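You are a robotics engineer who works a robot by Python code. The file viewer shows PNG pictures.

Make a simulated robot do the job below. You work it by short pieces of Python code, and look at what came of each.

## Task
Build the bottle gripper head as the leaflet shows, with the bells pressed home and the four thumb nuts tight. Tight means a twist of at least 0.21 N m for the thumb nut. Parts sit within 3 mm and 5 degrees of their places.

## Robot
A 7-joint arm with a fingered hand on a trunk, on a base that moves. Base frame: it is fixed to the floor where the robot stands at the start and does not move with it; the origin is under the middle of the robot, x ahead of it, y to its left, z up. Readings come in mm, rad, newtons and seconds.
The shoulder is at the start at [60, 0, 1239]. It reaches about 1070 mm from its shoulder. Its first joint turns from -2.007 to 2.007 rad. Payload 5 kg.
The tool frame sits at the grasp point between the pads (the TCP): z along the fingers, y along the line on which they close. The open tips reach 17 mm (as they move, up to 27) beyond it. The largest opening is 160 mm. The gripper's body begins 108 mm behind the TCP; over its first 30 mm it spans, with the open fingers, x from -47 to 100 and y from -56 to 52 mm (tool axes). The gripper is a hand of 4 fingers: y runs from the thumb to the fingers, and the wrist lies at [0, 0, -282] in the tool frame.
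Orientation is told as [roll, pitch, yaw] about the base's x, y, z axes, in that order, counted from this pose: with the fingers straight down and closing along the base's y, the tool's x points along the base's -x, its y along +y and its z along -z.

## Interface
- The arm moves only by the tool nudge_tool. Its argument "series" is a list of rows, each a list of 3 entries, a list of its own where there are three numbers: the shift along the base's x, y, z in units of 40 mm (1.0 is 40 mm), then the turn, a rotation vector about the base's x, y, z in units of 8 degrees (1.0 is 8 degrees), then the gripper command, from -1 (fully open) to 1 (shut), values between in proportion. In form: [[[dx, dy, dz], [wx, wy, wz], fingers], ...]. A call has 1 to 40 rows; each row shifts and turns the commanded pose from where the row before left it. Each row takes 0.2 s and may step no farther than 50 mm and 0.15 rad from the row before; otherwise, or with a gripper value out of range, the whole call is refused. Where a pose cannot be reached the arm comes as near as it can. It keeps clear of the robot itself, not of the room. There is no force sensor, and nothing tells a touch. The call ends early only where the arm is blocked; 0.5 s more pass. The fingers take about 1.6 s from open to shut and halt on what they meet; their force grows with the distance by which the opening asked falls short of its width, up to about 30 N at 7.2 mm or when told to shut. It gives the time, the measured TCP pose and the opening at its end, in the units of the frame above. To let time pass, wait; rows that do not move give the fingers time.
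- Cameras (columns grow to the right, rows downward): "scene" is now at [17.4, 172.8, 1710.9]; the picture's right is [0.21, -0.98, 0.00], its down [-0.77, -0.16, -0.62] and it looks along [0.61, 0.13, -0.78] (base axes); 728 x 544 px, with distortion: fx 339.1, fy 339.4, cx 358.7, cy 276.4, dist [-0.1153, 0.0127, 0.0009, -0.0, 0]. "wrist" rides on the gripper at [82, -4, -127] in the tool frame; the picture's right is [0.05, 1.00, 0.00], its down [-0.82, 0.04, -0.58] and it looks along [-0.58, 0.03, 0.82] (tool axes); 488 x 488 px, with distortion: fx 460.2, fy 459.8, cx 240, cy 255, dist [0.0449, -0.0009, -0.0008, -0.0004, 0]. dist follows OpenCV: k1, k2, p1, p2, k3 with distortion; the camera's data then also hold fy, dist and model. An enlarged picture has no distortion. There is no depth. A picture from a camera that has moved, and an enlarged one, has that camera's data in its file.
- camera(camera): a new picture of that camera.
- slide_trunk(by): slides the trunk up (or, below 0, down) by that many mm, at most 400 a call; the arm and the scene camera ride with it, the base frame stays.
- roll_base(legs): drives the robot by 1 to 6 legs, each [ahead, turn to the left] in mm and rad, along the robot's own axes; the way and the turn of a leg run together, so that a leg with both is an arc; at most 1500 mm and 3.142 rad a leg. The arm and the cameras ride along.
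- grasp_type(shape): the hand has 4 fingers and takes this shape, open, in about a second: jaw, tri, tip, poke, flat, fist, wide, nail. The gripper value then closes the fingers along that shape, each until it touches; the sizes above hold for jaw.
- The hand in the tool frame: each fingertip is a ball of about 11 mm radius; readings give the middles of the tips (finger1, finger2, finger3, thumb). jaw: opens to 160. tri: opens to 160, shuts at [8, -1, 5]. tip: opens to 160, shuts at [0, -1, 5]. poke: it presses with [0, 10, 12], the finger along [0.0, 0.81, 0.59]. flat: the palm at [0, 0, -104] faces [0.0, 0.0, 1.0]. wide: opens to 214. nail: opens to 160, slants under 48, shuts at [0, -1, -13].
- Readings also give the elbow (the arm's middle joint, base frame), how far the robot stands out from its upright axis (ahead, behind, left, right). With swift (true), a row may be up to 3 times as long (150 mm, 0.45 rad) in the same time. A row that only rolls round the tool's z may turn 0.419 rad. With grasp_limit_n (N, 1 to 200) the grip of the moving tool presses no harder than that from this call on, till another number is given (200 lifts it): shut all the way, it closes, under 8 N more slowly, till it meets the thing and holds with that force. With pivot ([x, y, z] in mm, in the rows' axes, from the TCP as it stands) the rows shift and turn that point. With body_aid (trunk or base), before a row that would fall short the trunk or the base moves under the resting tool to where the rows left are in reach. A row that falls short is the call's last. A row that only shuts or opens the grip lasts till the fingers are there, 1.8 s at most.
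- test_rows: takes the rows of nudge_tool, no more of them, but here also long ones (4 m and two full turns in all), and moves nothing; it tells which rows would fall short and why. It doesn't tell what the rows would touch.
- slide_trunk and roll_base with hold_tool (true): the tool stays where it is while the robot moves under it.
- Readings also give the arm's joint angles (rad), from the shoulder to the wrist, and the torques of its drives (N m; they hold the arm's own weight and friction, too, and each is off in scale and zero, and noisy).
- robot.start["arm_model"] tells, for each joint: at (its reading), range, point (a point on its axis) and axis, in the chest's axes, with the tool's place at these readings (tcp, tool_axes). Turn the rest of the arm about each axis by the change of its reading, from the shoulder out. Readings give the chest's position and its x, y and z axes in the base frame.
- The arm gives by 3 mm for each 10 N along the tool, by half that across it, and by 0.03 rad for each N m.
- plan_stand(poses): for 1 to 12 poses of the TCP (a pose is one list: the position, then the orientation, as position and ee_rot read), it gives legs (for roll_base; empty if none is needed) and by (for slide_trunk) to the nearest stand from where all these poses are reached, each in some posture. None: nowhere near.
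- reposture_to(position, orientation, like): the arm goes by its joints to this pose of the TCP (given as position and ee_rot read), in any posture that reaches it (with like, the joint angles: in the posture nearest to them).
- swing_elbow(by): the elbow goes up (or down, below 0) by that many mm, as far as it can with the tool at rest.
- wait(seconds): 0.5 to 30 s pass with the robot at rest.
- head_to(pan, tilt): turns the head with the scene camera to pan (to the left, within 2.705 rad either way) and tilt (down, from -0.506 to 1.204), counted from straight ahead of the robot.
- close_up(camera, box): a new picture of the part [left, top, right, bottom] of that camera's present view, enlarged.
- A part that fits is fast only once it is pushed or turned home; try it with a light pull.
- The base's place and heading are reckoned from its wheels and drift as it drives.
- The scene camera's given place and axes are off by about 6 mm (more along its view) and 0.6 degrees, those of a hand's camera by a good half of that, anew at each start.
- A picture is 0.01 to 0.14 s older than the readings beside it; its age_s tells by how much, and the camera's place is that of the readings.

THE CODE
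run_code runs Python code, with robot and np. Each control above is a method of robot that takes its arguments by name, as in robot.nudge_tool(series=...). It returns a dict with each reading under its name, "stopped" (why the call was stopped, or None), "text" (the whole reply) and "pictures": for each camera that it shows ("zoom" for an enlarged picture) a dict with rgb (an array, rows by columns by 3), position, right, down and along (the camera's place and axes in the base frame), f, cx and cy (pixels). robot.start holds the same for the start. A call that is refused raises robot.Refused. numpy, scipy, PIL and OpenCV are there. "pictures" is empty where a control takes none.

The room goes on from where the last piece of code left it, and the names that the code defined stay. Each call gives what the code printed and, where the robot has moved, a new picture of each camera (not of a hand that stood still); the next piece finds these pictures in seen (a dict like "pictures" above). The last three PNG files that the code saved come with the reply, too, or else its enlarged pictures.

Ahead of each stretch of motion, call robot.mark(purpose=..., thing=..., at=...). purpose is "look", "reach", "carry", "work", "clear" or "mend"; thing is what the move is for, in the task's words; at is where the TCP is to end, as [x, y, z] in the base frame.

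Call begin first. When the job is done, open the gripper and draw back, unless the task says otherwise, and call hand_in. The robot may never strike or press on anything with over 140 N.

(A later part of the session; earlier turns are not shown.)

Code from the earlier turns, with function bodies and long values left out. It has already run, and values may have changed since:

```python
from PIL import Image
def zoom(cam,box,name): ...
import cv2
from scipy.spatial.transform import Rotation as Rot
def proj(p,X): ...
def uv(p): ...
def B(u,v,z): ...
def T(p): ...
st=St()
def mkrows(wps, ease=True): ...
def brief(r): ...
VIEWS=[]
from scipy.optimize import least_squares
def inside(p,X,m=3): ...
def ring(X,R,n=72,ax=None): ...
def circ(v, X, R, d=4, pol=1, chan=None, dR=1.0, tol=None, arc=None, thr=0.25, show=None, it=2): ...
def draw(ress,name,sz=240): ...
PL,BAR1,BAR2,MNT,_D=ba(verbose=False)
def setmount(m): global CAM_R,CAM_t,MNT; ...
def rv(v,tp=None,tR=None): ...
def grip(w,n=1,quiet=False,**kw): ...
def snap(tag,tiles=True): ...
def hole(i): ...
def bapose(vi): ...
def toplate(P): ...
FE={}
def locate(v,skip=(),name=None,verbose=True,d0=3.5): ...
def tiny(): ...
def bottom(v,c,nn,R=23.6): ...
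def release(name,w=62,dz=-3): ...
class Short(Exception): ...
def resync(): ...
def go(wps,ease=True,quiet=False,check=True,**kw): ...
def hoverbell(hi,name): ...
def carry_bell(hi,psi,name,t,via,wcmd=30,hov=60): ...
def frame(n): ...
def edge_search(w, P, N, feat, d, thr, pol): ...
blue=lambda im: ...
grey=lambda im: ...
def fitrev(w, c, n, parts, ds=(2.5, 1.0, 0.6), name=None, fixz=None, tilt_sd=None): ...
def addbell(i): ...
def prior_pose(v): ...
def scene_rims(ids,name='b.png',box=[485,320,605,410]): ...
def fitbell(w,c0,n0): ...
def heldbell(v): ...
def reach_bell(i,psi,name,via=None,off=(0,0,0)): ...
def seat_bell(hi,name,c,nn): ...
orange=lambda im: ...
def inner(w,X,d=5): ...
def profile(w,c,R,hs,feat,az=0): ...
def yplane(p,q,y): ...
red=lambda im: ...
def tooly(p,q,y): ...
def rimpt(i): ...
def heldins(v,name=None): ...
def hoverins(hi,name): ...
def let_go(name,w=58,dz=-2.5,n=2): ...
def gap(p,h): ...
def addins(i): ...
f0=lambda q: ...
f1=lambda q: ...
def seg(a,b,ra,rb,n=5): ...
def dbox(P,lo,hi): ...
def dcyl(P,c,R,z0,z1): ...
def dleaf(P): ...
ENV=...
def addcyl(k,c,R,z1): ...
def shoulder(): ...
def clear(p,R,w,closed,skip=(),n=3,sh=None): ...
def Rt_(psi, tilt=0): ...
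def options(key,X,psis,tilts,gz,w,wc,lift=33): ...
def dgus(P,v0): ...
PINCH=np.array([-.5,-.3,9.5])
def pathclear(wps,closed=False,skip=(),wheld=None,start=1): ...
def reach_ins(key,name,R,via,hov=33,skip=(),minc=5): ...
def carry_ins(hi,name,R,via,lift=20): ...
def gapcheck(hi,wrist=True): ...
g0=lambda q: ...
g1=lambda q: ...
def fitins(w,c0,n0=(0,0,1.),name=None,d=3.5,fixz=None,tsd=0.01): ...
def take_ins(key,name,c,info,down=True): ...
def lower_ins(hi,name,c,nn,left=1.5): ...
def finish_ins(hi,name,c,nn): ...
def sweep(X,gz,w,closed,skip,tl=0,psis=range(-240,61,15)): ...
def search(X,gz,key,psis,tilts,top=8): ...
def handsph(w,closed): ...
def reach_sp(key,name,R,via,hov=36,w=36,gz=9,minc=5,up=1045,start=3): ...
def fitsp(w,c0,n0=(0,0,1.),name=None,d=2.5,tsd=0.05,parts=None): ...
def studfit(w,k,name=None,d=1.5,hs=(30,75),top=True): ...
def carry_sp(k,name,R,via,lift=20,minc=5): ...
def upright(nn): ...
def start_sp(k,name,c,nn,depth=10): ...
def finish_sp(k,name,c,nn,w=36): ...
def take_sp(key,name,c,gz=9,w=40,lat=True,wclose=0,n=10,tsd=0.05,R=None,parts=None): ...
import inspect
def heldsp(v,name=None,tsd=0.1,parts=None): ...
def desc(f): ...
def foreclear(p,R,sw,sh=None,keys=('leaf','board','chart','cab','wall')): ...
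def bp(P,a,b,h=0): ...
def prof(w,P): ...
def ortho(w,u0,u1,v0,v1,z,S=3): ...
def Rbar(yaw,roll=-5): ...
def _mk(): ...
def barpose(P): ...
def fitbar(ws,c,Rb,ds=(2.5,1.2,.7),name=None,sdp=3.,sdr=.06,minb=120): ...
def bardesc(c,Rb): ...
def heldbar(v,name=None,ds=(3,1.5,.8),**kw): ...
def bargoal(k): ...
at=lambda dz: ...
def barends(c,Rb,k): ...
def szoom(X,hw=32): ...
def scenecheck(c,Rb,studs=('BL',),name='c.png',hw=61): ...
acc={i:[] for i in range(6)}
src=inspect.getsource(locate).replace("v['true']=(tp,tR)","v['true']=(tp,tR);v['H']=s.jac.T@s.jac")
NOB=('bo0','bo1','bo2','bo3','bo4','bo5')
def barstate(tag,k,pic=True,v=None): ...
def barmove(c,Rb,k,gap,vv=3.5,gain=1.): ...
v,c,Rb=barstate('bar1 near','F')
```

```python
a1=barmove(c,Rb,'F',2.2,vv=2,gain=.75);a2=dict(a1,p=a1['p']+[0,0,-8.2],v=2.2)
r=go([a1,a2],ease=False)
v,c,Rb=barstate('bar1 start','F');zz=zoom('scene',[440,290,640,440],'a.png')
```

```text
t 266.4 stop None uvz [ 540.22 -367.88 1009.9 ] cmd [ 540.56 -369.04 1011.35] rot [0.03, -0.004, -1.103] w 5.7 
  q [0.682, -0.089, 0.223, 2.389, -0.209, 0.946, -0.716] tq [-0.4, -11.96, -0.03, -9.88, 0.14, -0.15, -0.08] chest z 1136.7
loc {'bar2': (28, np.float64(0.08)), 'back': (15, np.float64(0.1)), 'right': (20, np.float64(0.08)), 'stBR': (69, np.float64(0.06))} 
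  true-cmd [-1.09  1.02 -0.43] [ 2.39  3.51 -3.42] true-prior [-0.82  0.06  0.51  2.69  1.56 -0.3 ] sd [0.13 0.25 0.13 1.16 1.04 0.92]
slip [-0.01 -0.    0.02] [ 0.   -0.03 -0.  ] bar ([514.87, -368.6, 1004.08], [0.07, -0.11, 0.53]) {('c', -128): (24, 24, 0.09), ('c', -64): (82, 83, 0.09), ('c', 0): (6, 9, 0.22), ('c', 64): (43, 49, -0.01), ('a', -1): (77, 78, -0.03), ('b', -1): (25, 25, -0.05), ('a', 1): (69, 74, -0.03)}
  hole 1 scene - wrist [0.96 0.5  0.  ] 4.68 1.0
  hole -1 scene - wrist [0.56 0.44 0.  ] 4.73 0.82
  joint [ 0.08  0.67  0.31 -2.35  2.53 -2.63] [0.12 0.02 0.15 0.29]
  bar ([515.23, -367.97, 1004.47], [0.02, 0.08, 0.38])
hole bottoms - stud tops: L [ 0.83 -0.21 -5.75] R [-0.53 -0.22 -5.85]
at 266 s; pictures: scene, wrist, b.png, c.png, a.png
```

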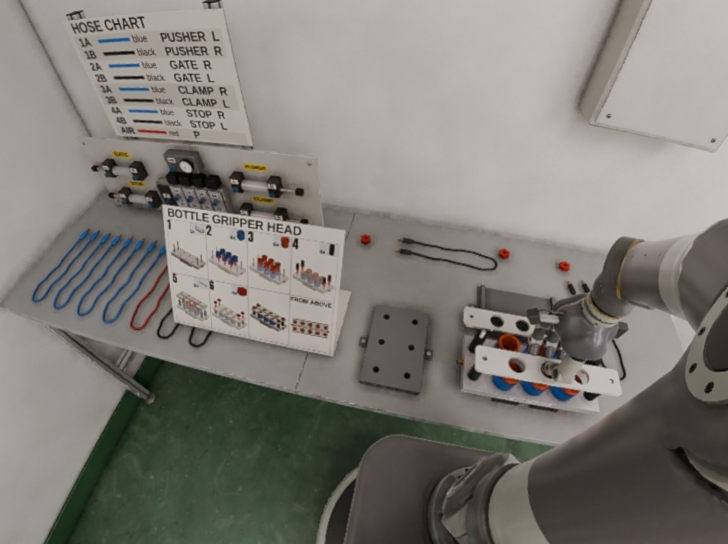

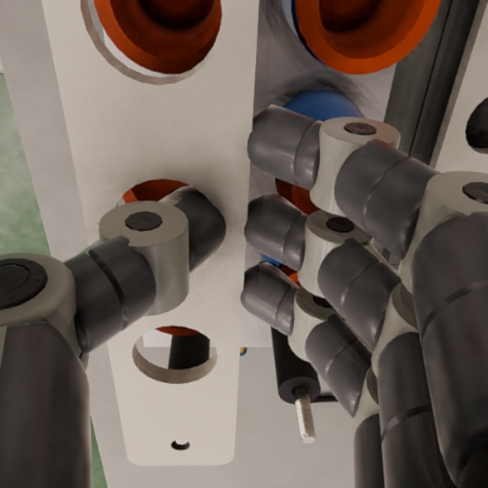

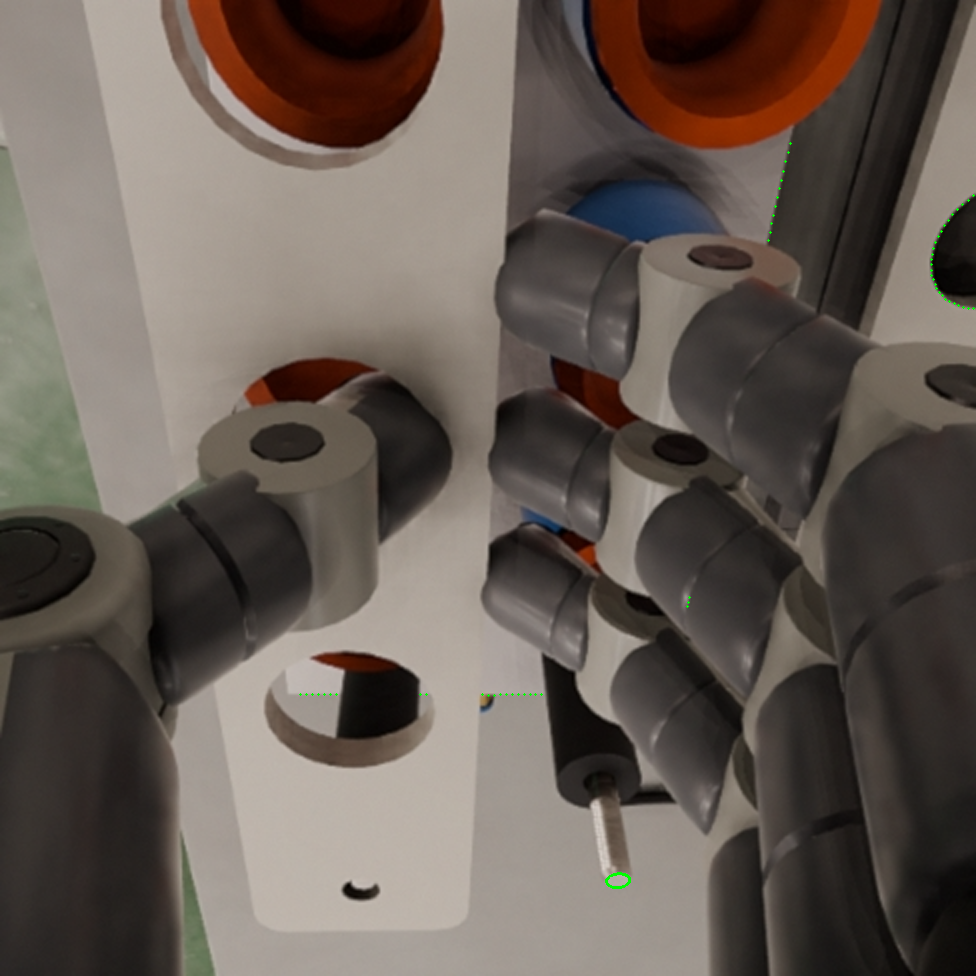

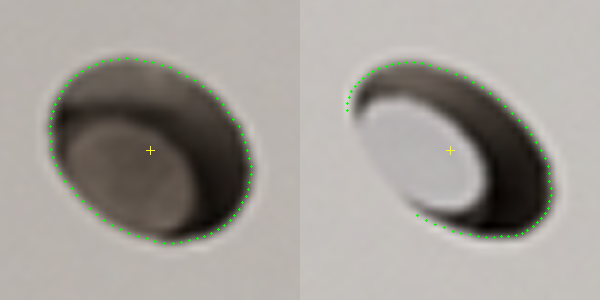

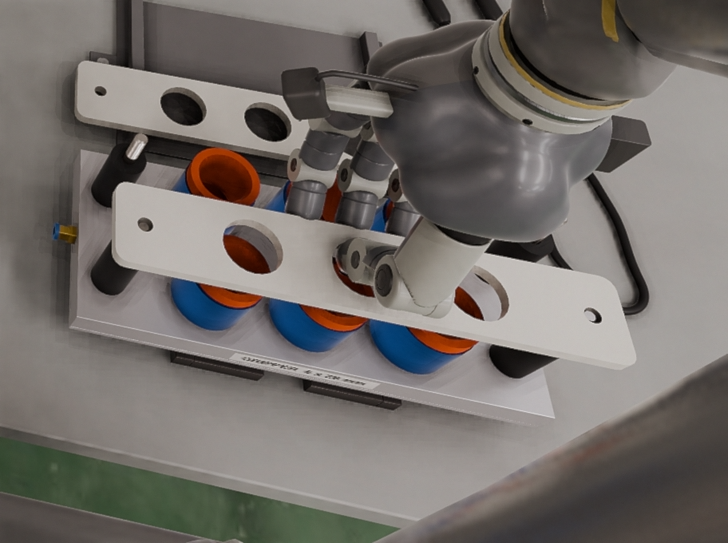

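```python
p0=st.p.copy();dz=c[2]-984.2
r=go([dict(p=p0+[0,0,-dz+4],v=6),dict(p=p0+[0,0,-dz],v=4)],ease=False)
v,c,Rb=barstate('bar1 down','F',pic=False)
assert abs(c[2]-984.2)<2.5
robot.mark(purpose='clear',thing='bar 1',at=(st.p+[0,0,60]).tolist());r=grip(15)
v=snap('bar1 free');locate(v,skip=NOB,verbose=False);c,Rb,info=fitbar(rv(v,*v['true']),c-[0,0,4],Rb,ds=(3.5,2,1,.7),name='b.png');print(bardesc(c,Rb),info)
zz=zoom('scene',[440,290,640,440],'a.png')
```

```text
t 267.6 stop None uvz [ 540.72 -367.35  990.3 ] cmd [ 540.56 -369.04  991.09] rot [0.03, -0.004, -1.103] w 5.8 
  q [0.679, -0.049, 0.223, 2.414, -0.199, 0.869, -0.682] tq [-0.68, -12.15, 0.17, -9.28, 0.15, -0.15, -0.08] chest z 1136.7
slip [-0.02 -0.    0.  ] [ 0.04 -0.1   0.08] bar ([515.12, -368.42, 984.01], [0.07, -0.13, 0.48]) {('c', -128): (13, 23, 0.1), ('c', -64): (90, 90, 0.08), ('c', 0): (9, 14, 0.16), ('c', 64): (43, 49, -0.01), ('a', -1): (77, 78, -0.03), ('b', -1): (20, 20, -0.02), ('a', 1): (80, 85, -0.03)}
  hole 1 scene - wrist [0.09 0.4  0.  ] 4.91 0.6
  hole -1 scene - wrist [0.62 0.07 0.  ] 5.05 0.65
  joint [-0.07  0.37  0.09 -1.14 -0.15  0.02] [-0.01  0.03  0.4   0.07]
  bar ([515.23, -368.07, 984.11], [0.01, -0.11, 0.48])
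hole bottoms - stud tops: L [  0.63  -0.31 -26.15] R [ -0.29  -0.32 -26.17]
t 269.1 stop None uvz [ 538.88 -367.65  991.2 ] cmd [ 540.56 -369.04  991.09] rot [0.03, -0.004, -1.103] w 13.0 
  q [0.679, -0.051, 0.223, 2.412, -0.199, 0.873, -0.684] tq [-0.61, -11.72, 0.09, -9.14, 0.17, -0.17, -0.18] chest z 1136.8
  tips [-0.4, 15.2, 6.1] [-0.3, -19.8, 4.2]
([514.57, -368.42, 980.02], [-0.01, -0.19, 0.69]) {('c', -128): (14, 22, 0.13), ('c', -64): (87, 90, 0.1), ('c', 0): (14, 17, 0.12), ('c', 64): (41, 47, -0.01), ('a', -1): (73, 74, -0.04), ('b', -1): (19, 21, -0.02), ('a', 1): (94, 94, -0.02)}
at 271 s; pictures: scene, wrist, c.png, b.png, a.png
```

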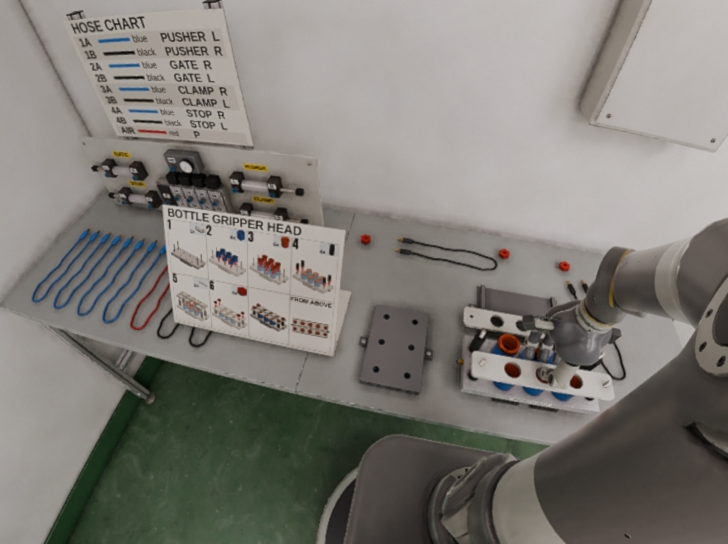

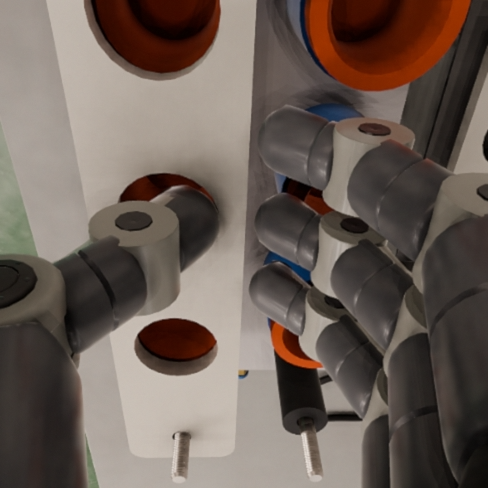

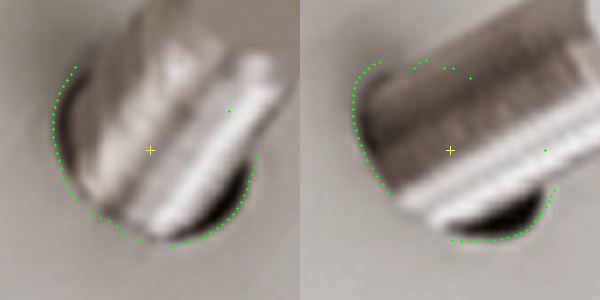

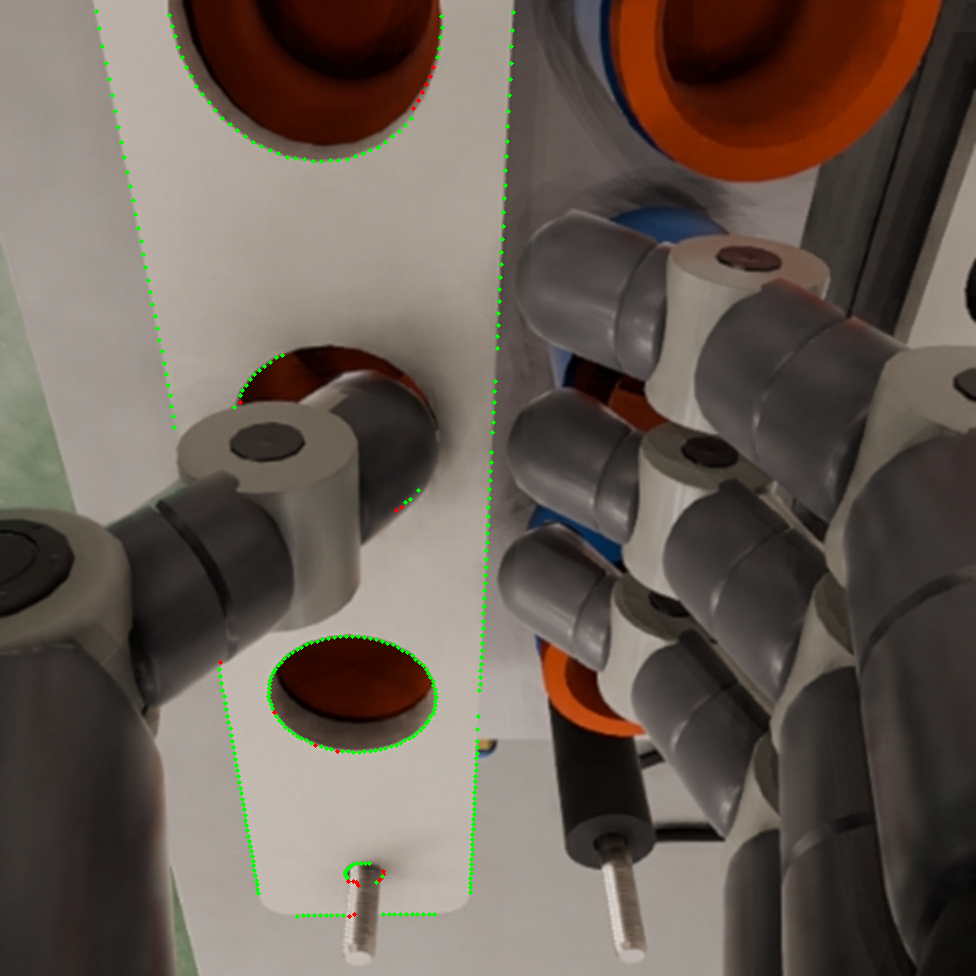

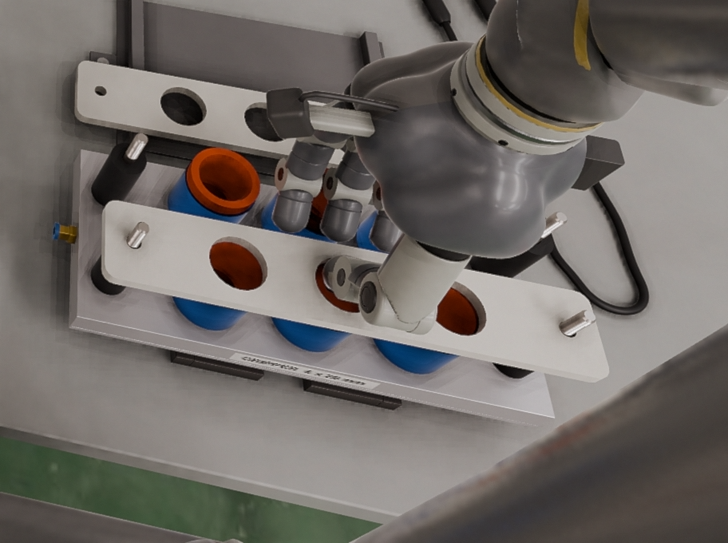

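```python
ENV['barF']=lambda P:dbox(P,(486,-515,971),(544,-220,980));ENV['bars']=lambda P:dbox(P,(652,-512,876),(711,-218,897));ENV['rack']=lambda P:dbox(P,(635,-476,876),(810,-254,889))
p0=st.p.copy();R=Rbar(BAR1[3]);tg=bp(BAR1,24,0,-3)-R@PINCH;off=B(1.5,-3.3,0.5)
print(clear(tg,R,17,False,['bars','rack'],n=4))
wps=[dict(p=p0+[0,0,14],v=14),dict(p=p0+[0,0,36],b=14),dict(p=B(700,-367,1012),R=R,w=17,b=45),dict(p=tg+off+[0,0,24],v=26)]
pathclear(wps,start=2)
robot.mark(purpose='reach',thing='bar 2',at=tg.tolist())
r=go(wps);v=snap('bar2 above');c,Rb,info=fitbar(rv(v),*barpose(BAR1),ds=(4,2,1,.7),name='a.png');print(bardesc(c,Rb),info)
print('pinch in bar frame',Rb.T@(st.p+st.R@PINCH-c),r['fingertips'])
w=rv(v);F=w['full']
```

```text
([(6.7, 'thumb', 'table'), (7.1, 'f1', 'table'), (7.1, 'f2', 'table'), (7.2, 'f3', 'table')], 467)
clearance [(8.8, ('thumb', 'barF'), 2), (10.2, ('thumb', 'bars'), 10), (12.1, ('f1', 'barF'), 2), (12.2, ('f2', 'barF'), 2), (12.3, ('f3', 'barF'), 2)] of 10
t 273.4 stop None uvz [ 705.84 -366.7   926.8 ] cmd [ 707.11 -368.2   927.97] rot [0.088, 0.001, -1.089] w 18.2 
  q [0.564, 0.393, 0.288, 2.056, -0.332, 0.73, -0.372] tq [-0.32, -22.48, 2.29, -8.6, 0.19, -0.29, -0.12] chest z 1136.9
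([683.72, -368.37, 897.35], [-0.11, -0.02, 0.78]) {('c', -128): (30, 30, 0.07), ('c', -64): (69, 69, 0.08), ('c', 0): (23, 24, 0.11), ('c', 64): (40, 43, 0.02), ('a', -1): (67, 68, -0.03), ('b', -1): (25, 25, -0.02), ('a', 1): (87, 87, -0.01)}
pinch in bar frame [23.93 -0.69 21.11] [[30.3, 19.2, 5.8], [-0.6, 19.0, 7.2], [-29.7, 18.4, 5.8], [-0.1, -21.1, 3.7]]
at 273 s; pictures: scene, wrist, a.png
```

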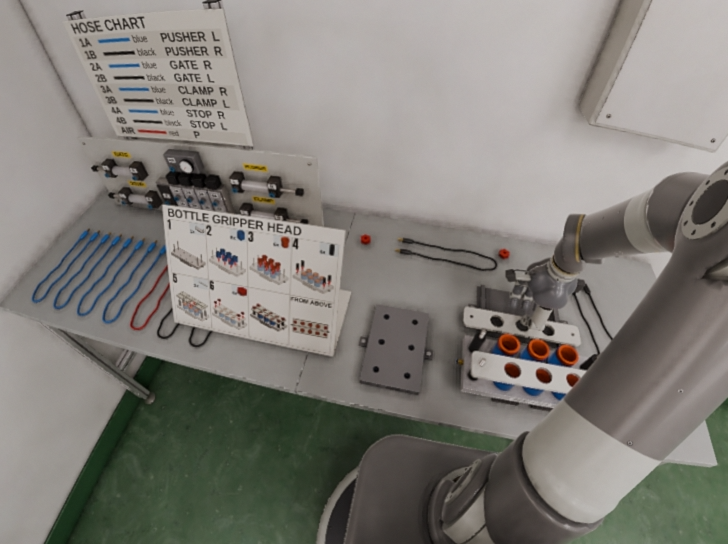

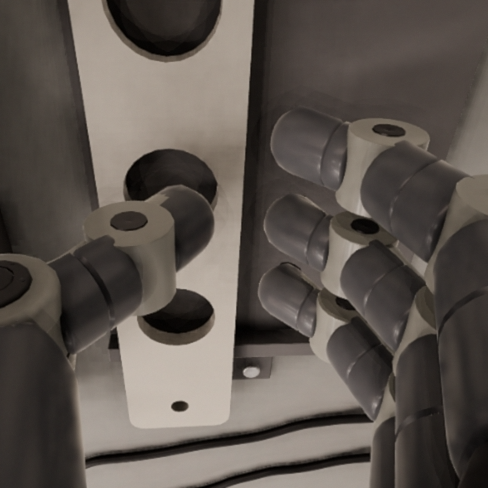

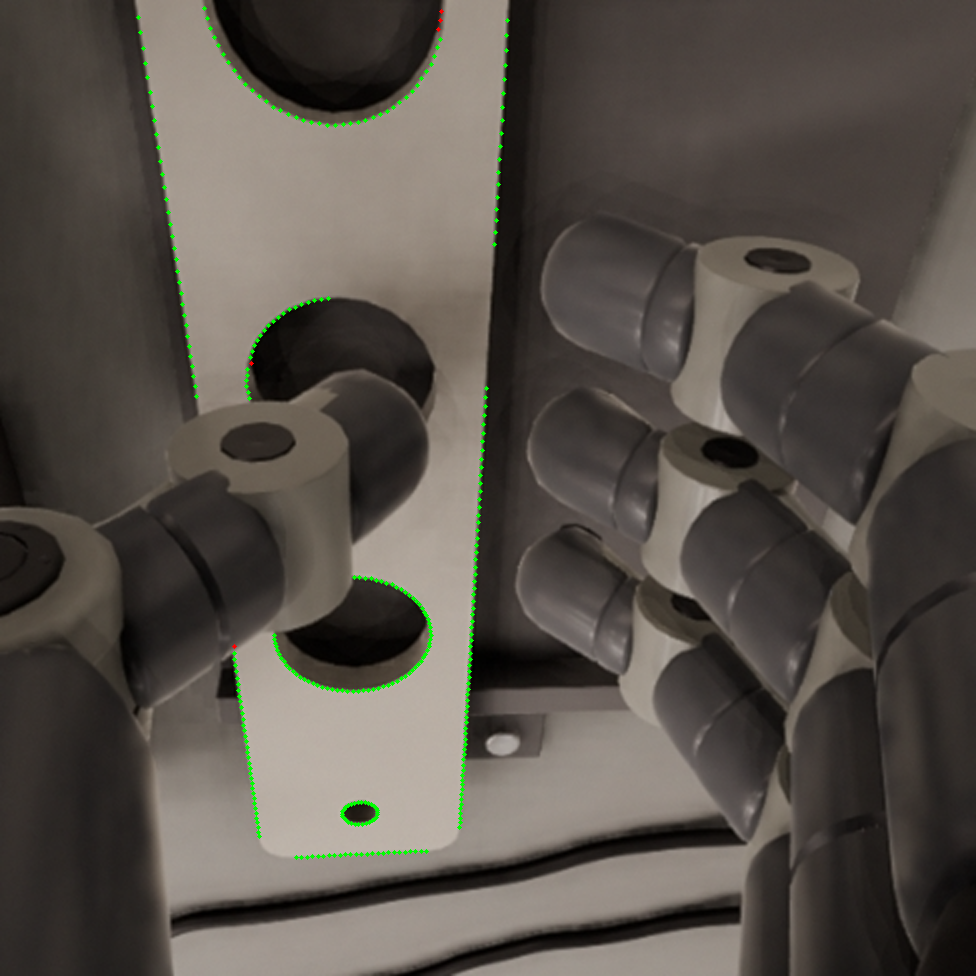

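```python
cur=Rb.T@(st.p+st.R@PINCH-c);p0=st.p.copy();sh_=Rb@np.array([23.6-cur[0],0-cur[1],-3.6-cur[2]])
r=go([dict(p=p0+sh_+[0,0,7],v=9),dict(p=p0+sh_,v=3.5)],ease=False)
v=snap('bar2 open');c,Rb,info=fitbar(rv(v),c,Rb);cur=Rb.T@(st.p+st.R@PINCH-c);print(bardesc(c,Rb),'pinch in bar frame',cur,r['fingertips'])
assert -4.5<cur[2]<-1.5 and abs(cur[1])<2
r=grip(0,grasp_limit_n=15)
v=snap('bar2 held');c,Rb,info=fitbar(rv(v),c,Rb,ds=(3.5,2,1,.7),name='a.png');print(bardesc(c,Rb),info,Rb.T@(st.p+st.R@PINCH-c))
for k in ('bar0','bar1','bar2','bar3','bar4'): FE.pop(k)
ENV.pop('bars');st.bt=st.R.T@(c-st.p);st.bR=st.R.T@Rb
```

```text
t 274.5 stop None uvz [ 705.54 -365.76  903.3 ] cmd [ 706.79 -367.56  903.25] rot [0.087, 0.001, -1.089] w 18.3 
  q [0.548, 0.438, 0.271, 2.065, -0.337, 0.667, -0.337] tq [-0.84, -21.77, 2.38, -8.45, -0.06, -0.33, -0.16] chest z 1137.0
([683.52, -368.2, 896.33], [-0.09, -0.07, 0.77]) pinch in bar frame [23.8  -0.17 -2.6 ] [[30.3, 19.2, 5.8], [-0.6, 19.0, 7.2], [-29.7, 18.4, 5.8], [-0.1, -21.1, 3.7]]
t 275.6 stop None uvz [ 705.94 -365.85  903.1 ] cmd [ 706.79 -367.56  903.25] rot [0.087, -0.001, -1.088] w 7.2 
  q [0.548, 0.438, 0.271, 2.065, -0.337, 0.665, -0.337] tq [-0.7, -21.69, 2.19, -8.02, 0.06, -0.32, -0.03] chest z 1136.9
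  tips [0.4, 11.3, 6.1] [-0.3, -17.7, 4.3]
([683.43, -368.11, 896.34], [-0.06, 0.03, 0.69]) {('c', -128): (30, 30, 0.09), ('c', -64): (90, 90, 0.08), ('c', 0): (2, 5, 0.28), ('c', 64): (43, 48, 0.0), ('a', -1): (65, 66, -0.02), ('b', -1): (25, 25, -0.02), ('a', 1): (90, 90, -0.01)} [23.89 -0.23 -2.57]
at 276 s; pictures: scene, wrist, a.png
```

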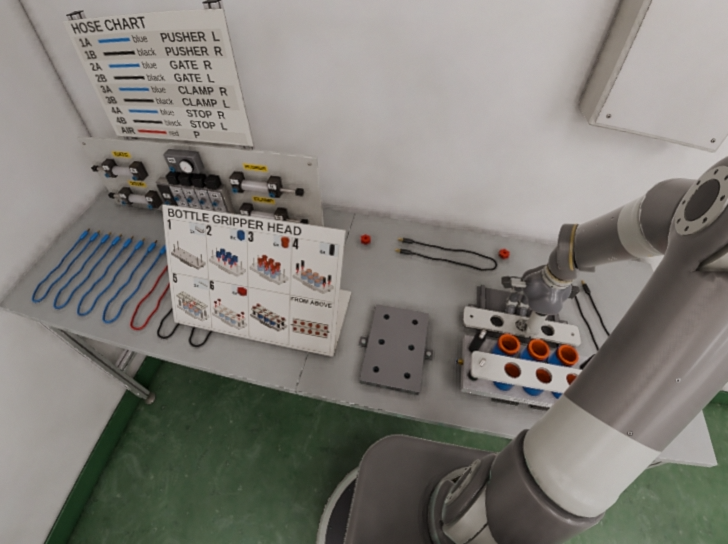

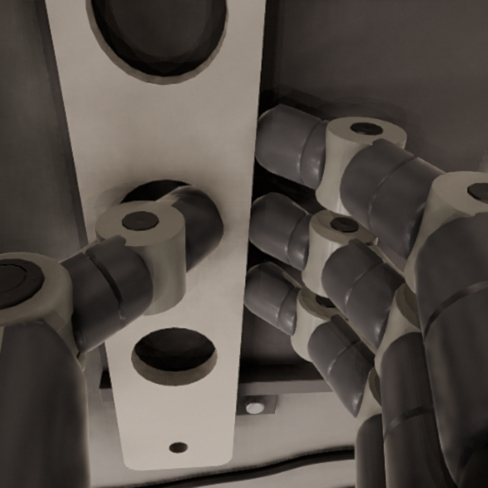

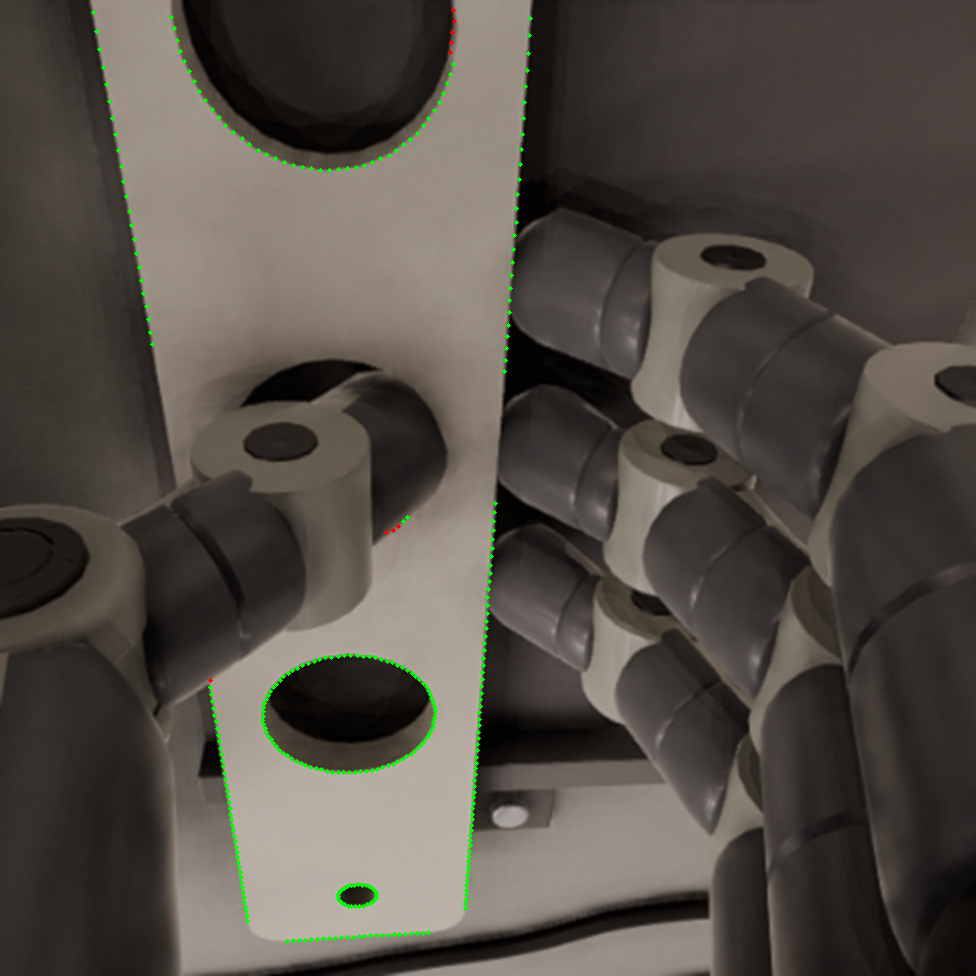

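```python
hF,RF=bargoal('F');qs=[];Q=[]
for b_ in (64,0,-64):
    X=np.r_[hF[:2],979.9]+RF@[0,b_,0];z=szoom(X,61);q=circ(z,X,17.57,d=2.5,pol=1,dR=.4,chan=[0,.5,.5]);qs.append(q)
    if q: print(b_,np.round(RF.T@(q['X']-X),2),round(q['R'],2),round(q['frac'],2));Q.append(q)
draw(qs,'c.png',300)
hB,RB=bargoal('B');bR_=st.bR@Rot.from_rotvec(np.radians([0.1,-2.8,0.7])).as_matrix();R=RB@bR_.T;p0=st.p.copy()
at=lambda dz:hB+[0,0,8+dz]-R@st.bt+B(1.2,-1.2,0.5)
wps=[dict(p=p0+[0,0,8],v=6),dict(p=p0+[0,0,30],v=14),dict(p=np.r_[(p0+(at(0)-p0)*.1)[:2],at(30)[2]],R=R,v=32,b=40),dict(p=at(28),v=30,b=18),dict(p=at(9),v=14)]
rows,pp,RR,ww=mkrows(wps,False);print(np.round([T(p+RR[i].as_matrix()@st.bt) for i,p in enumerate(pp)]).tolist())
print(clear(at(-30.5),R,6,True,n=5))
```

```text
64 [ 0.23 -0.49  0.  ] 17.58 0.96
0 [ 0.15 -0.47  0.  ] 17.57 0.94
-64 [-0.01 -0.53  0.  ] 17.61 0.47
[[683.0, -368.0, 896.0], [683.0, -368.0, 902.0], [683.0, -368.0, 912.0], [683.0, -368.0, 925.0], [681.0, -368.0, 953.0], [678.0, -368.0, 983.0], [674.0, -368.0, 1013.0], [656.0, -368.0, 1035.0], [629.0, -368.0, 1040.0], [601.0, -368.0, 1039.0], [581.0, -368.0, 1033.0], [580.0, -368.0, 1020.0]]
([(-3.6, 'thumb', 'bell1'), (4.7, 'f2', 'bell1'), (11.8, 'f1', 'bell1'), (13.0, 'f3', 'bell1'), (13.8, 'f3', 'bell2')], 404)
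at 276 s; pictures: c.png
```

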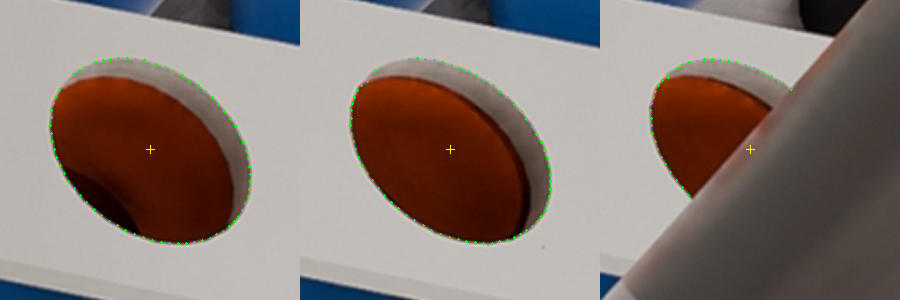

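```python
cF=np.r_[hF[:2],979.9]+RF@[0.1,-0.5,0]
for b_ in (64,0,-64): FE['hF%d'%b_]=('c',cF+RF@[-b_*-0.0015,b_,0],17.57,1,[0,.5,.5])
FE['eFb']=('l',cF+RF@[27.1,-135,0],cF+RF@[27.1,135,0],1);FE['eFf']=('l',cF+RF@[-27.1,135,0],cF+RF@[-27.1,-135,0],1)
robot.mark(purpose='carry',thing='bar 2',at=at(-30.5).tolist())
r=go(wps,ease=False);v=snap('bar2 hover');locate(v,skip=NOB,verbose=False);c,Rb=heldbar(v,'a.png',ds=(6,3,1.5,.8))
v,c,Rb=barstate('','B',v=v)
```

```text
t 278.4 stop None uvz [ 603.66 -365.97 1026.4 ] cmd [ 603.93 -367.92 1025.54] rot [0.042, -0.004, -1.095] w 6.9 
  q [0.639, 0.024, 0.262, 2.224, -0.258, 0.998, -0.635] tq [-0.65, -14.9, 0.68, -10.68, -0.06, -0.06, -0.02] chest z 1136.9
slip [-0.07  0.13  0.91] [-0.12 -3.28  0.13] bar ([582.05, -366.65, 1020.83], [-0.38, -0.56, 0.38]) {('c', -128): (30, 30, 0.1), ('c', -64): (81, 84, 0.09), ('c', 0): (9, 14, 0.18), ('c', 64): (42, 47, -0.01), ('a', -1): (50, 51, -0.06), ('b', -1): (25, 25, -0.04), ('a', 1): (87, 91, -0.02)}
loc {'hF0': (16, np.float64(0.15)), 'eFb': (17, np.float64(0.1))} 
  true-cmd [1.63 1.71 2.02] [-1.78 -2.6   4.3 ] true-prior [ 1.41  0.94  1.7  -1.91 -0.06  1.59] sd [0.17 0.42 0.69 2.34 2.41 2.02]
slip [-0. -0.  0.] [-0. -0. -0.] bar ([582.06, -366.67, 1020.85], [-0.39, -0.56, 0.37]) {('c', -128): (30, 30, 0.1), ('c', -64): (81, 84, 0.09), ('c', 0): (9, 14, 0.18), ('c', 64): (42, 47, -0.01), ('a', -1): (50, 51, -0.06), ('b', -1): (25, 25, -0.04), ('a', 1): (87, 91, -0.02)}
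  hole 1 scene - wrist [-2.8   1.44  0.  ] 4.68 1.0
  hole -1 scene - wrist [-3.13  2.12  0.  ] 4.61 0.91
  joint [-0.47 -0.72 -3.25 -3.14  5.57  1.19] [-0.24  0.94 -0.54  0.06]
  bar ([581.28, -367.12, 1017.75], [-0.4, -0.2, 0.44])
hole bottoms - stud tops: L [ 2.79 -0.18  6.58] R [ 1.69 -0.19  8.38]
at 278 s; pictures: scene, wrist, a.png, b.png, c.png
```

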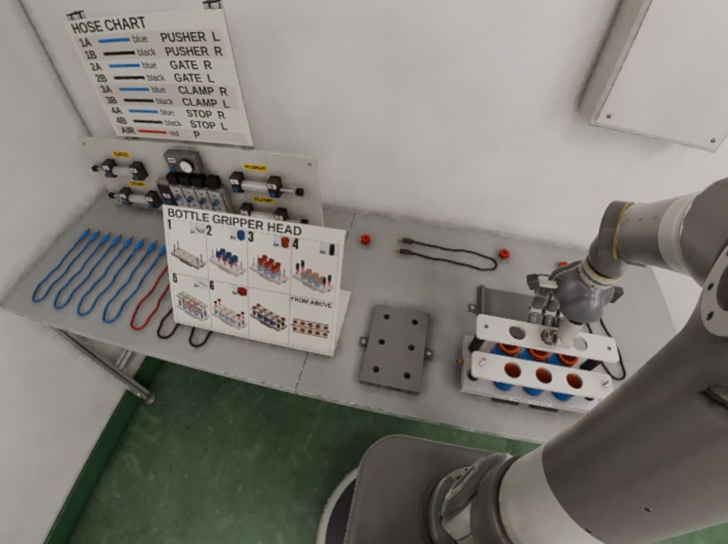

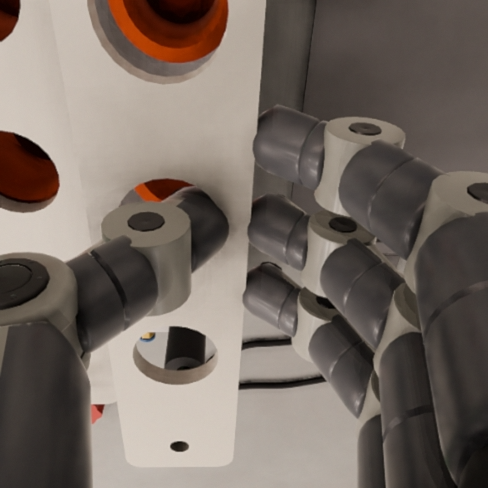

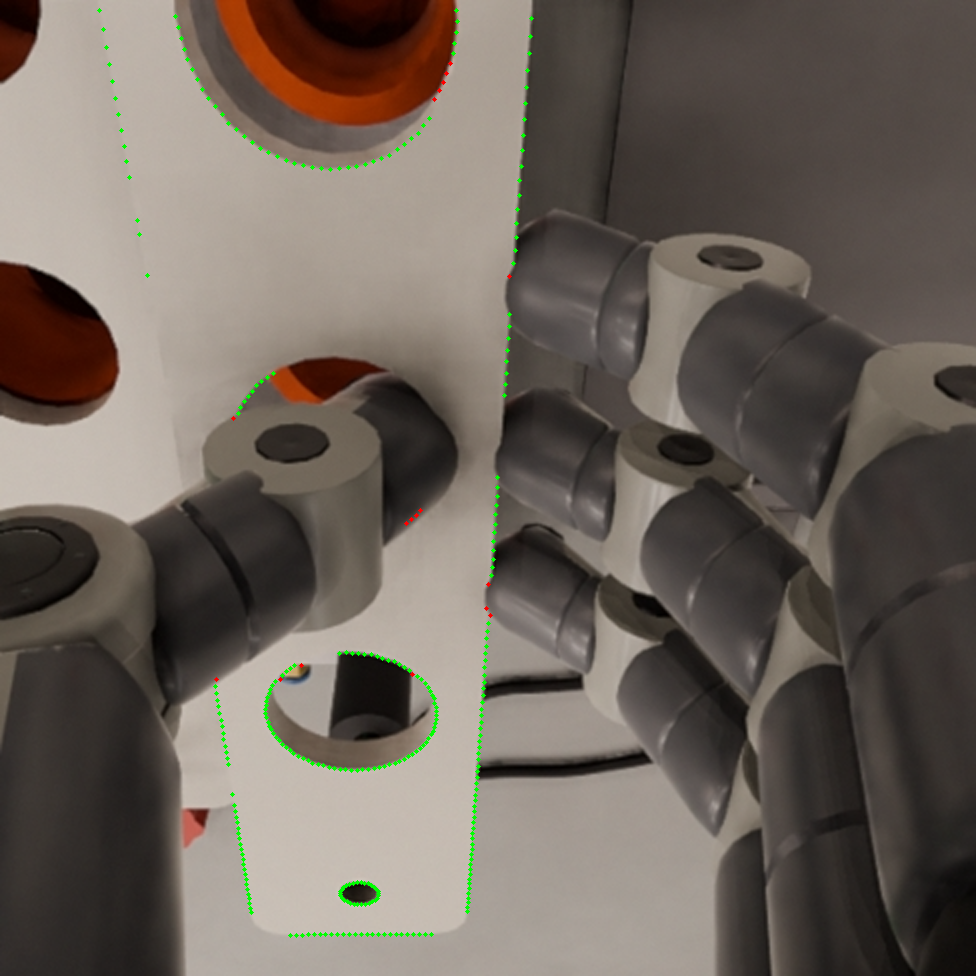

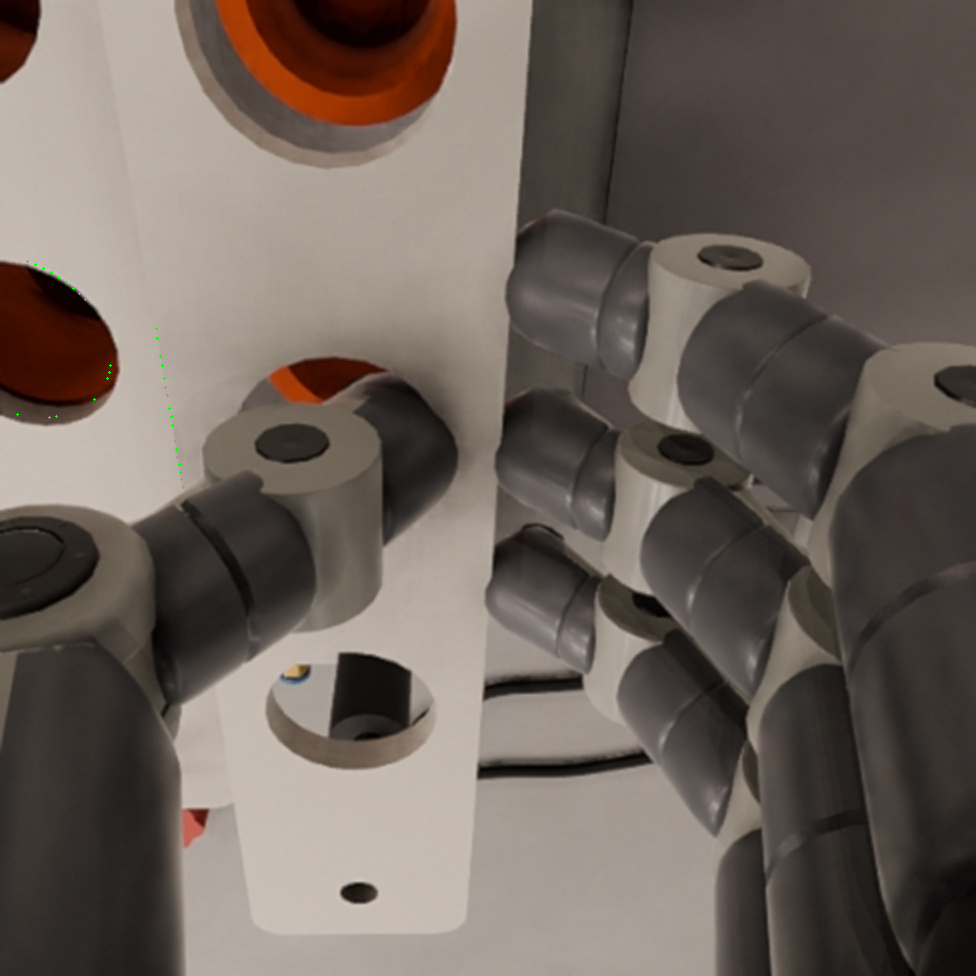

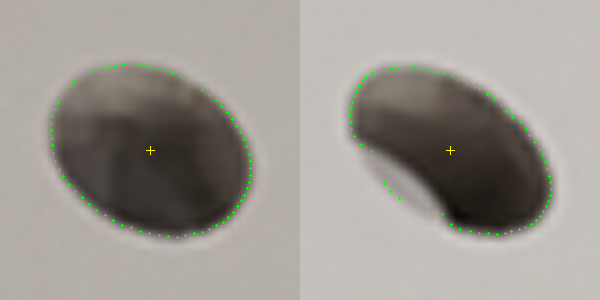

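```python
FE.pop('eFb');FE.pop('eFf')
def barjoint(v,k,name='b.png'):
    p0,R0=prior_pose(v);v['true']=(p0,R0);c,Rb=heldbar(v);obs=[];qs=[]
    for s in (1,-1):
        X=c+Rb@[0,s*128,0];z=szoom(X,61);q=circ(z,X,4.6,d=3.4,pol=1,dR=.4);qs.append(q)
        if q and q['frac']>.5: obs.append((st.bt+st.bR@[0,s*128,0],np.array(z['position']),q['X']))
    pose=lambda x:(p0+x[:3],Rot.from_rotvec(x[3:]/1000).as_matrix()@R0);M=[]
    def parts(x):
        tp,tR=pose(x);o=tp+tR@CAM_t;A=[];Bq=[]
        for t,o2,Q in obs:
            Y=tp+tR@t;d=Q-o2;A.append(((o2+d*(Y[2]-o2[2])/d[2])-Y)[:2])
        for X,D in M:
            dd=D@tR.T;P=o+dd*((X[2]-o[2])/dd[:,2])[:,None];Bq.append(np.linalg.norm(P-X,axis=1)-17.57)
        return A,Bq
    def Ff(x):
        A,Bq=parts(x);return np.concatenate([x[:3]/1.2,x[3:]/3.]+[a/.25 for a in A]+[np.tanh(e/.3)*.3/.12/np.sqrt(max(len(e)/4,1)) for e in Bq])
    x=least_squares(Ff,np.zeros(6)).x
    for d in (2.,1.,.6):
        tp,tR=pose(x);w=rv(v,tp,tR);M=[]
        for kk in ('hF0','hF64','hF-64'):
            X=FE[kk][1];a=np.radians(np.arange(0,360,3));N=np.c_[np.cos(a),np.sin(a),0*a]
            i,D=edge_search(w,X+17.57*N,N,lambda im:im.min(2),d,1.5,1)
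            if len(i)>8 and kk!='hF-64': M.append((X,D@tR))
        so=least_squares(Ff,x);x=so.x
    tp,tR=pose(x);v['true']=(tp,tR);A,Bq=parts(x);c=tp+tR@st.bt;Rb=tR@st.bR
    print('  x',np.round(x,2),'sd',np.round(np.sqrt(np.diag(np.linalg.inv(so.jac.T@so.jac))),2),'scene res',np.round(A,2).tolist(),'rims',[(len(e),int((np.abs(e)<.2).sum()),round(float(np.median(e)),2)) for e in Bq])
    print('  bar',bardesc(c,Rb));barends(c,Rb,k);draw(qs,'c.png',300)
    w=rv(v,tp,tR);im=np.ascontiguousarray(cv2.resize(w['full']['rgb'].astype(np.uint8),None,fx=2,fy=2,interpolation=cv2.INTER_CUBIC))
    for X,D in M:
        for q in np.atleast_2d(proj(w['full'],w['full']['position']+D@tR.T*100)): cv2.circle(im,(int(q[0]*2+1),int(q[1]*2+1)),1,(0,255,0),-1)
    Image.fromarray(im).save(name);return c,Rb
c,Rb=barjoint(v,'B')
```

```text
slip [-0. -0.  0.] [-0. -0. -0.] bar ([580.38, -366.81, 1019.13], [-0.29, -0.61, 0.28]) {('c', -128): (30, 30, 0.1), ('c', -64): (81, 84, 0.09), ('c', 0): (9, 14, 0.18), ('c', 64): (42, 47, -0.01), ('a', -1): (50, 51, -0.06), ('b', -1): (25, 25, -0.04), ('a', 1): (87, 91, -0.02)}
  x [-0.6   0.65  0.   -0.28  1.18  0.93] sd [0.12 0.13 0.25 1.93 2.36 1.19] scene res [[-0.02, 0.21], [-0.03, 0.13]] rims [(70, 70, 0.03), (18, 18, -0.02)]
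  bar ([580.14, -365.98, 1019.16], [-0.27, -0.54, 0.33])
hole bottoms - stud tops: L [1.95 0.98 8.28] R [0.36 0.97 9.51]
at 278 s; pictures: c.png, b.png
```

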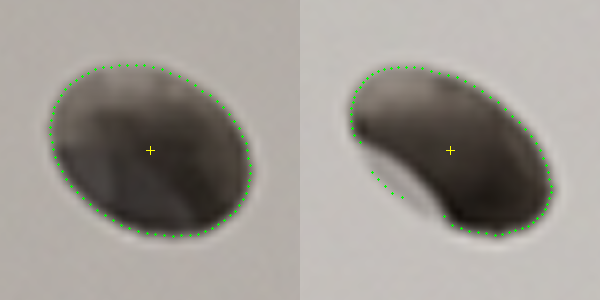

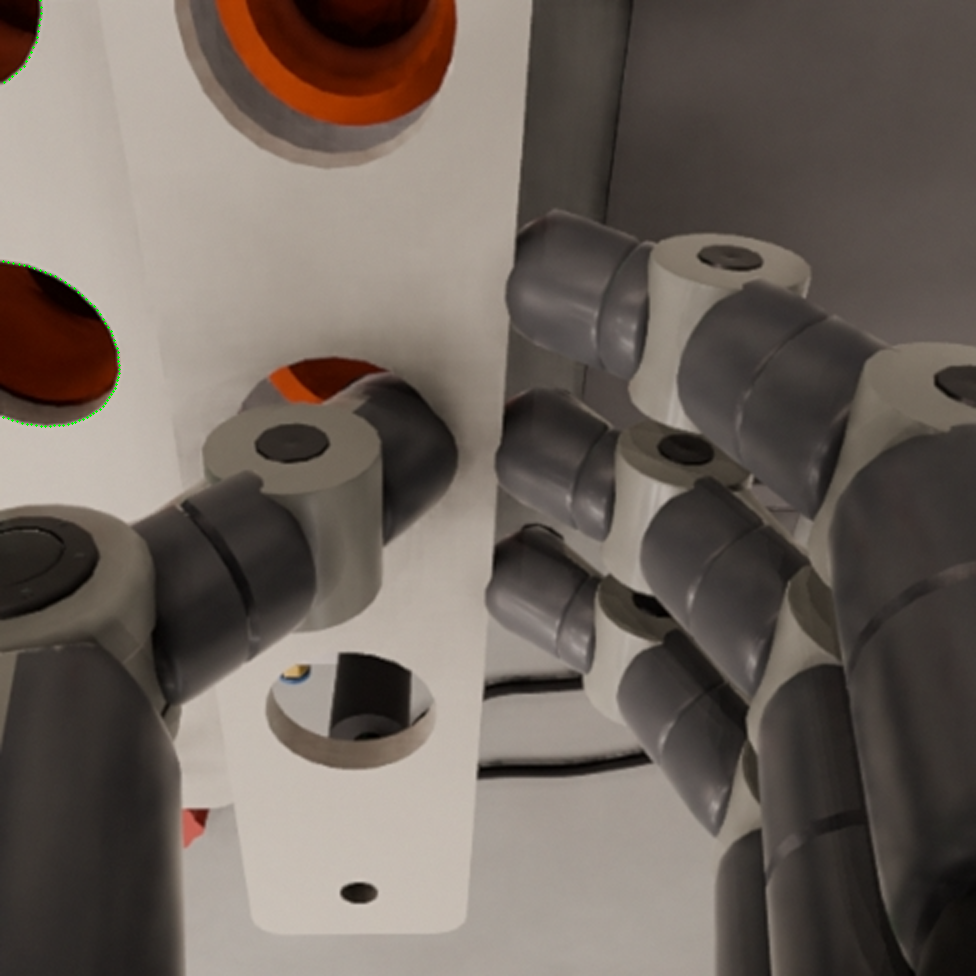

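```python
r=go([barmove(c,Rb,'B',2.5,vv=3.5)],ease=False)
v=snap('bar2 near');c,Rb=barjoint(v,'B');o=barends(c,Rb,'B')
if max(np.linalg.norm(x[:2]) for x in o)<1.7 and min(x[2] for x in o)>.5:
    g=np.mean([x[2] for x in o]);a1=barmove(c,Rb,'B',g-.5,vv=2,gain=.8);a2=dict(a1,p=a1['p']+[0,0,-g-5.5],v=2.2)
    r=go([a1,a2],ease=False);v=snap('bar2 start');c,Rb=barjoint(v,'B')
zz=zoom('scene',[440,280,640,430],'a.png')
```

```text
t 279.1 stop None uvz [ 601.76 -368.15 1018.1 ] cmd [ 602.92 -368.82 1018.93] rot [0.032, 0.004, -1.094] w 6.9 
  q [0.641, 0.042, 0.258, 2.227, -0.257, 0.986, -0.635] tq [-0.64, -15.17, 0.41, -9.79, 0.11, -0.13, -0.08] chest z 1136.9
slip [ 0.   -0.    0.05] [-0.02 -0.05  0.  ] bar ([578.41, -368.27, 1011.89], [0.05, -0.06, 0.36]) {('c', -128): (30, 30, 0.09), ('c', -64): (77, 78, 0.1), ('c', 0): (17, 22, 0.17), ('c', 64): (41, 48, 0.01), ('a', -1): (60, 61, -0.05), ('b', -1): (25, 25, -0.04), ('a', 1): (90, 93, -0.02)}
  x [-0.39  1.42  0.01  0.35  0.15 -0.45] sd [0.11 0.13 0.24 1.96 2.38 1.18] scene res [[0.03, 0.07], [0.08, 0.12]] rims [(68, 68, 0.06), (17, 17, -0.02)]
  bar ([578.71, -366.82, 1011.9], [0.07, -0.06, 0.34])
hole bottoms - stud tops: L [0.44 0.19 1.78] R [-1.12  0.17  1.47]
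hole bottoms - stud tops: L [0.44 0.19 1.78] R [-1.12  0.17  1.47]
t 280.2 stop None uvz [ 604.71 -367.86 1012.3 ] cmd [ 603.2  -368.85 1011.28] rot [0.033, 0.004, -1.088] w 6.9 
  q [0.639, 0.058, 0.258, 2.231, -0.255, 0.965, -0.634] tq [-0.97, -15.71, 1.14, -9.62, 0.05, -0.2, -0.1] chest z 1136.9
slip [ 0.06  0.01 -0.08] [-0.05  0.09 -0.13] bar ([580.33, -368.65, 1004.96], [-0.01, 0.0, 0.62]) {('c', -128): (30, 30, 0.09), ('c', -64): (75, 77, 0.07), ('c', 0): (5, 8, 0.18), ('c', 64): (41, 47, -0.01), ('a', -1): (63, 78, -0.03), ('b', -1): (25, 25, -0.02), ('a', 1): (82, 86, -0.02)}
  x [-0.12  0.6   0.09  0.6   0.83  0.88] sd [0.12 0.16 0.26 2.21 2.4  1.44] scene res [[-0.0, 0.06], [-0.02, 0.08]] rims [(58, 58, 0.02)]
  bar ([580.49, -368.07, 1005.07], [0.04, 0.03, 0.68])
hole bottoms - stud tops: L [ 1.45 -1.08 -5.12] R [ 1.4  -1.08 -5.29]
at 280 s; pictures: scene, wrist, c.png, b.png, a.png
```

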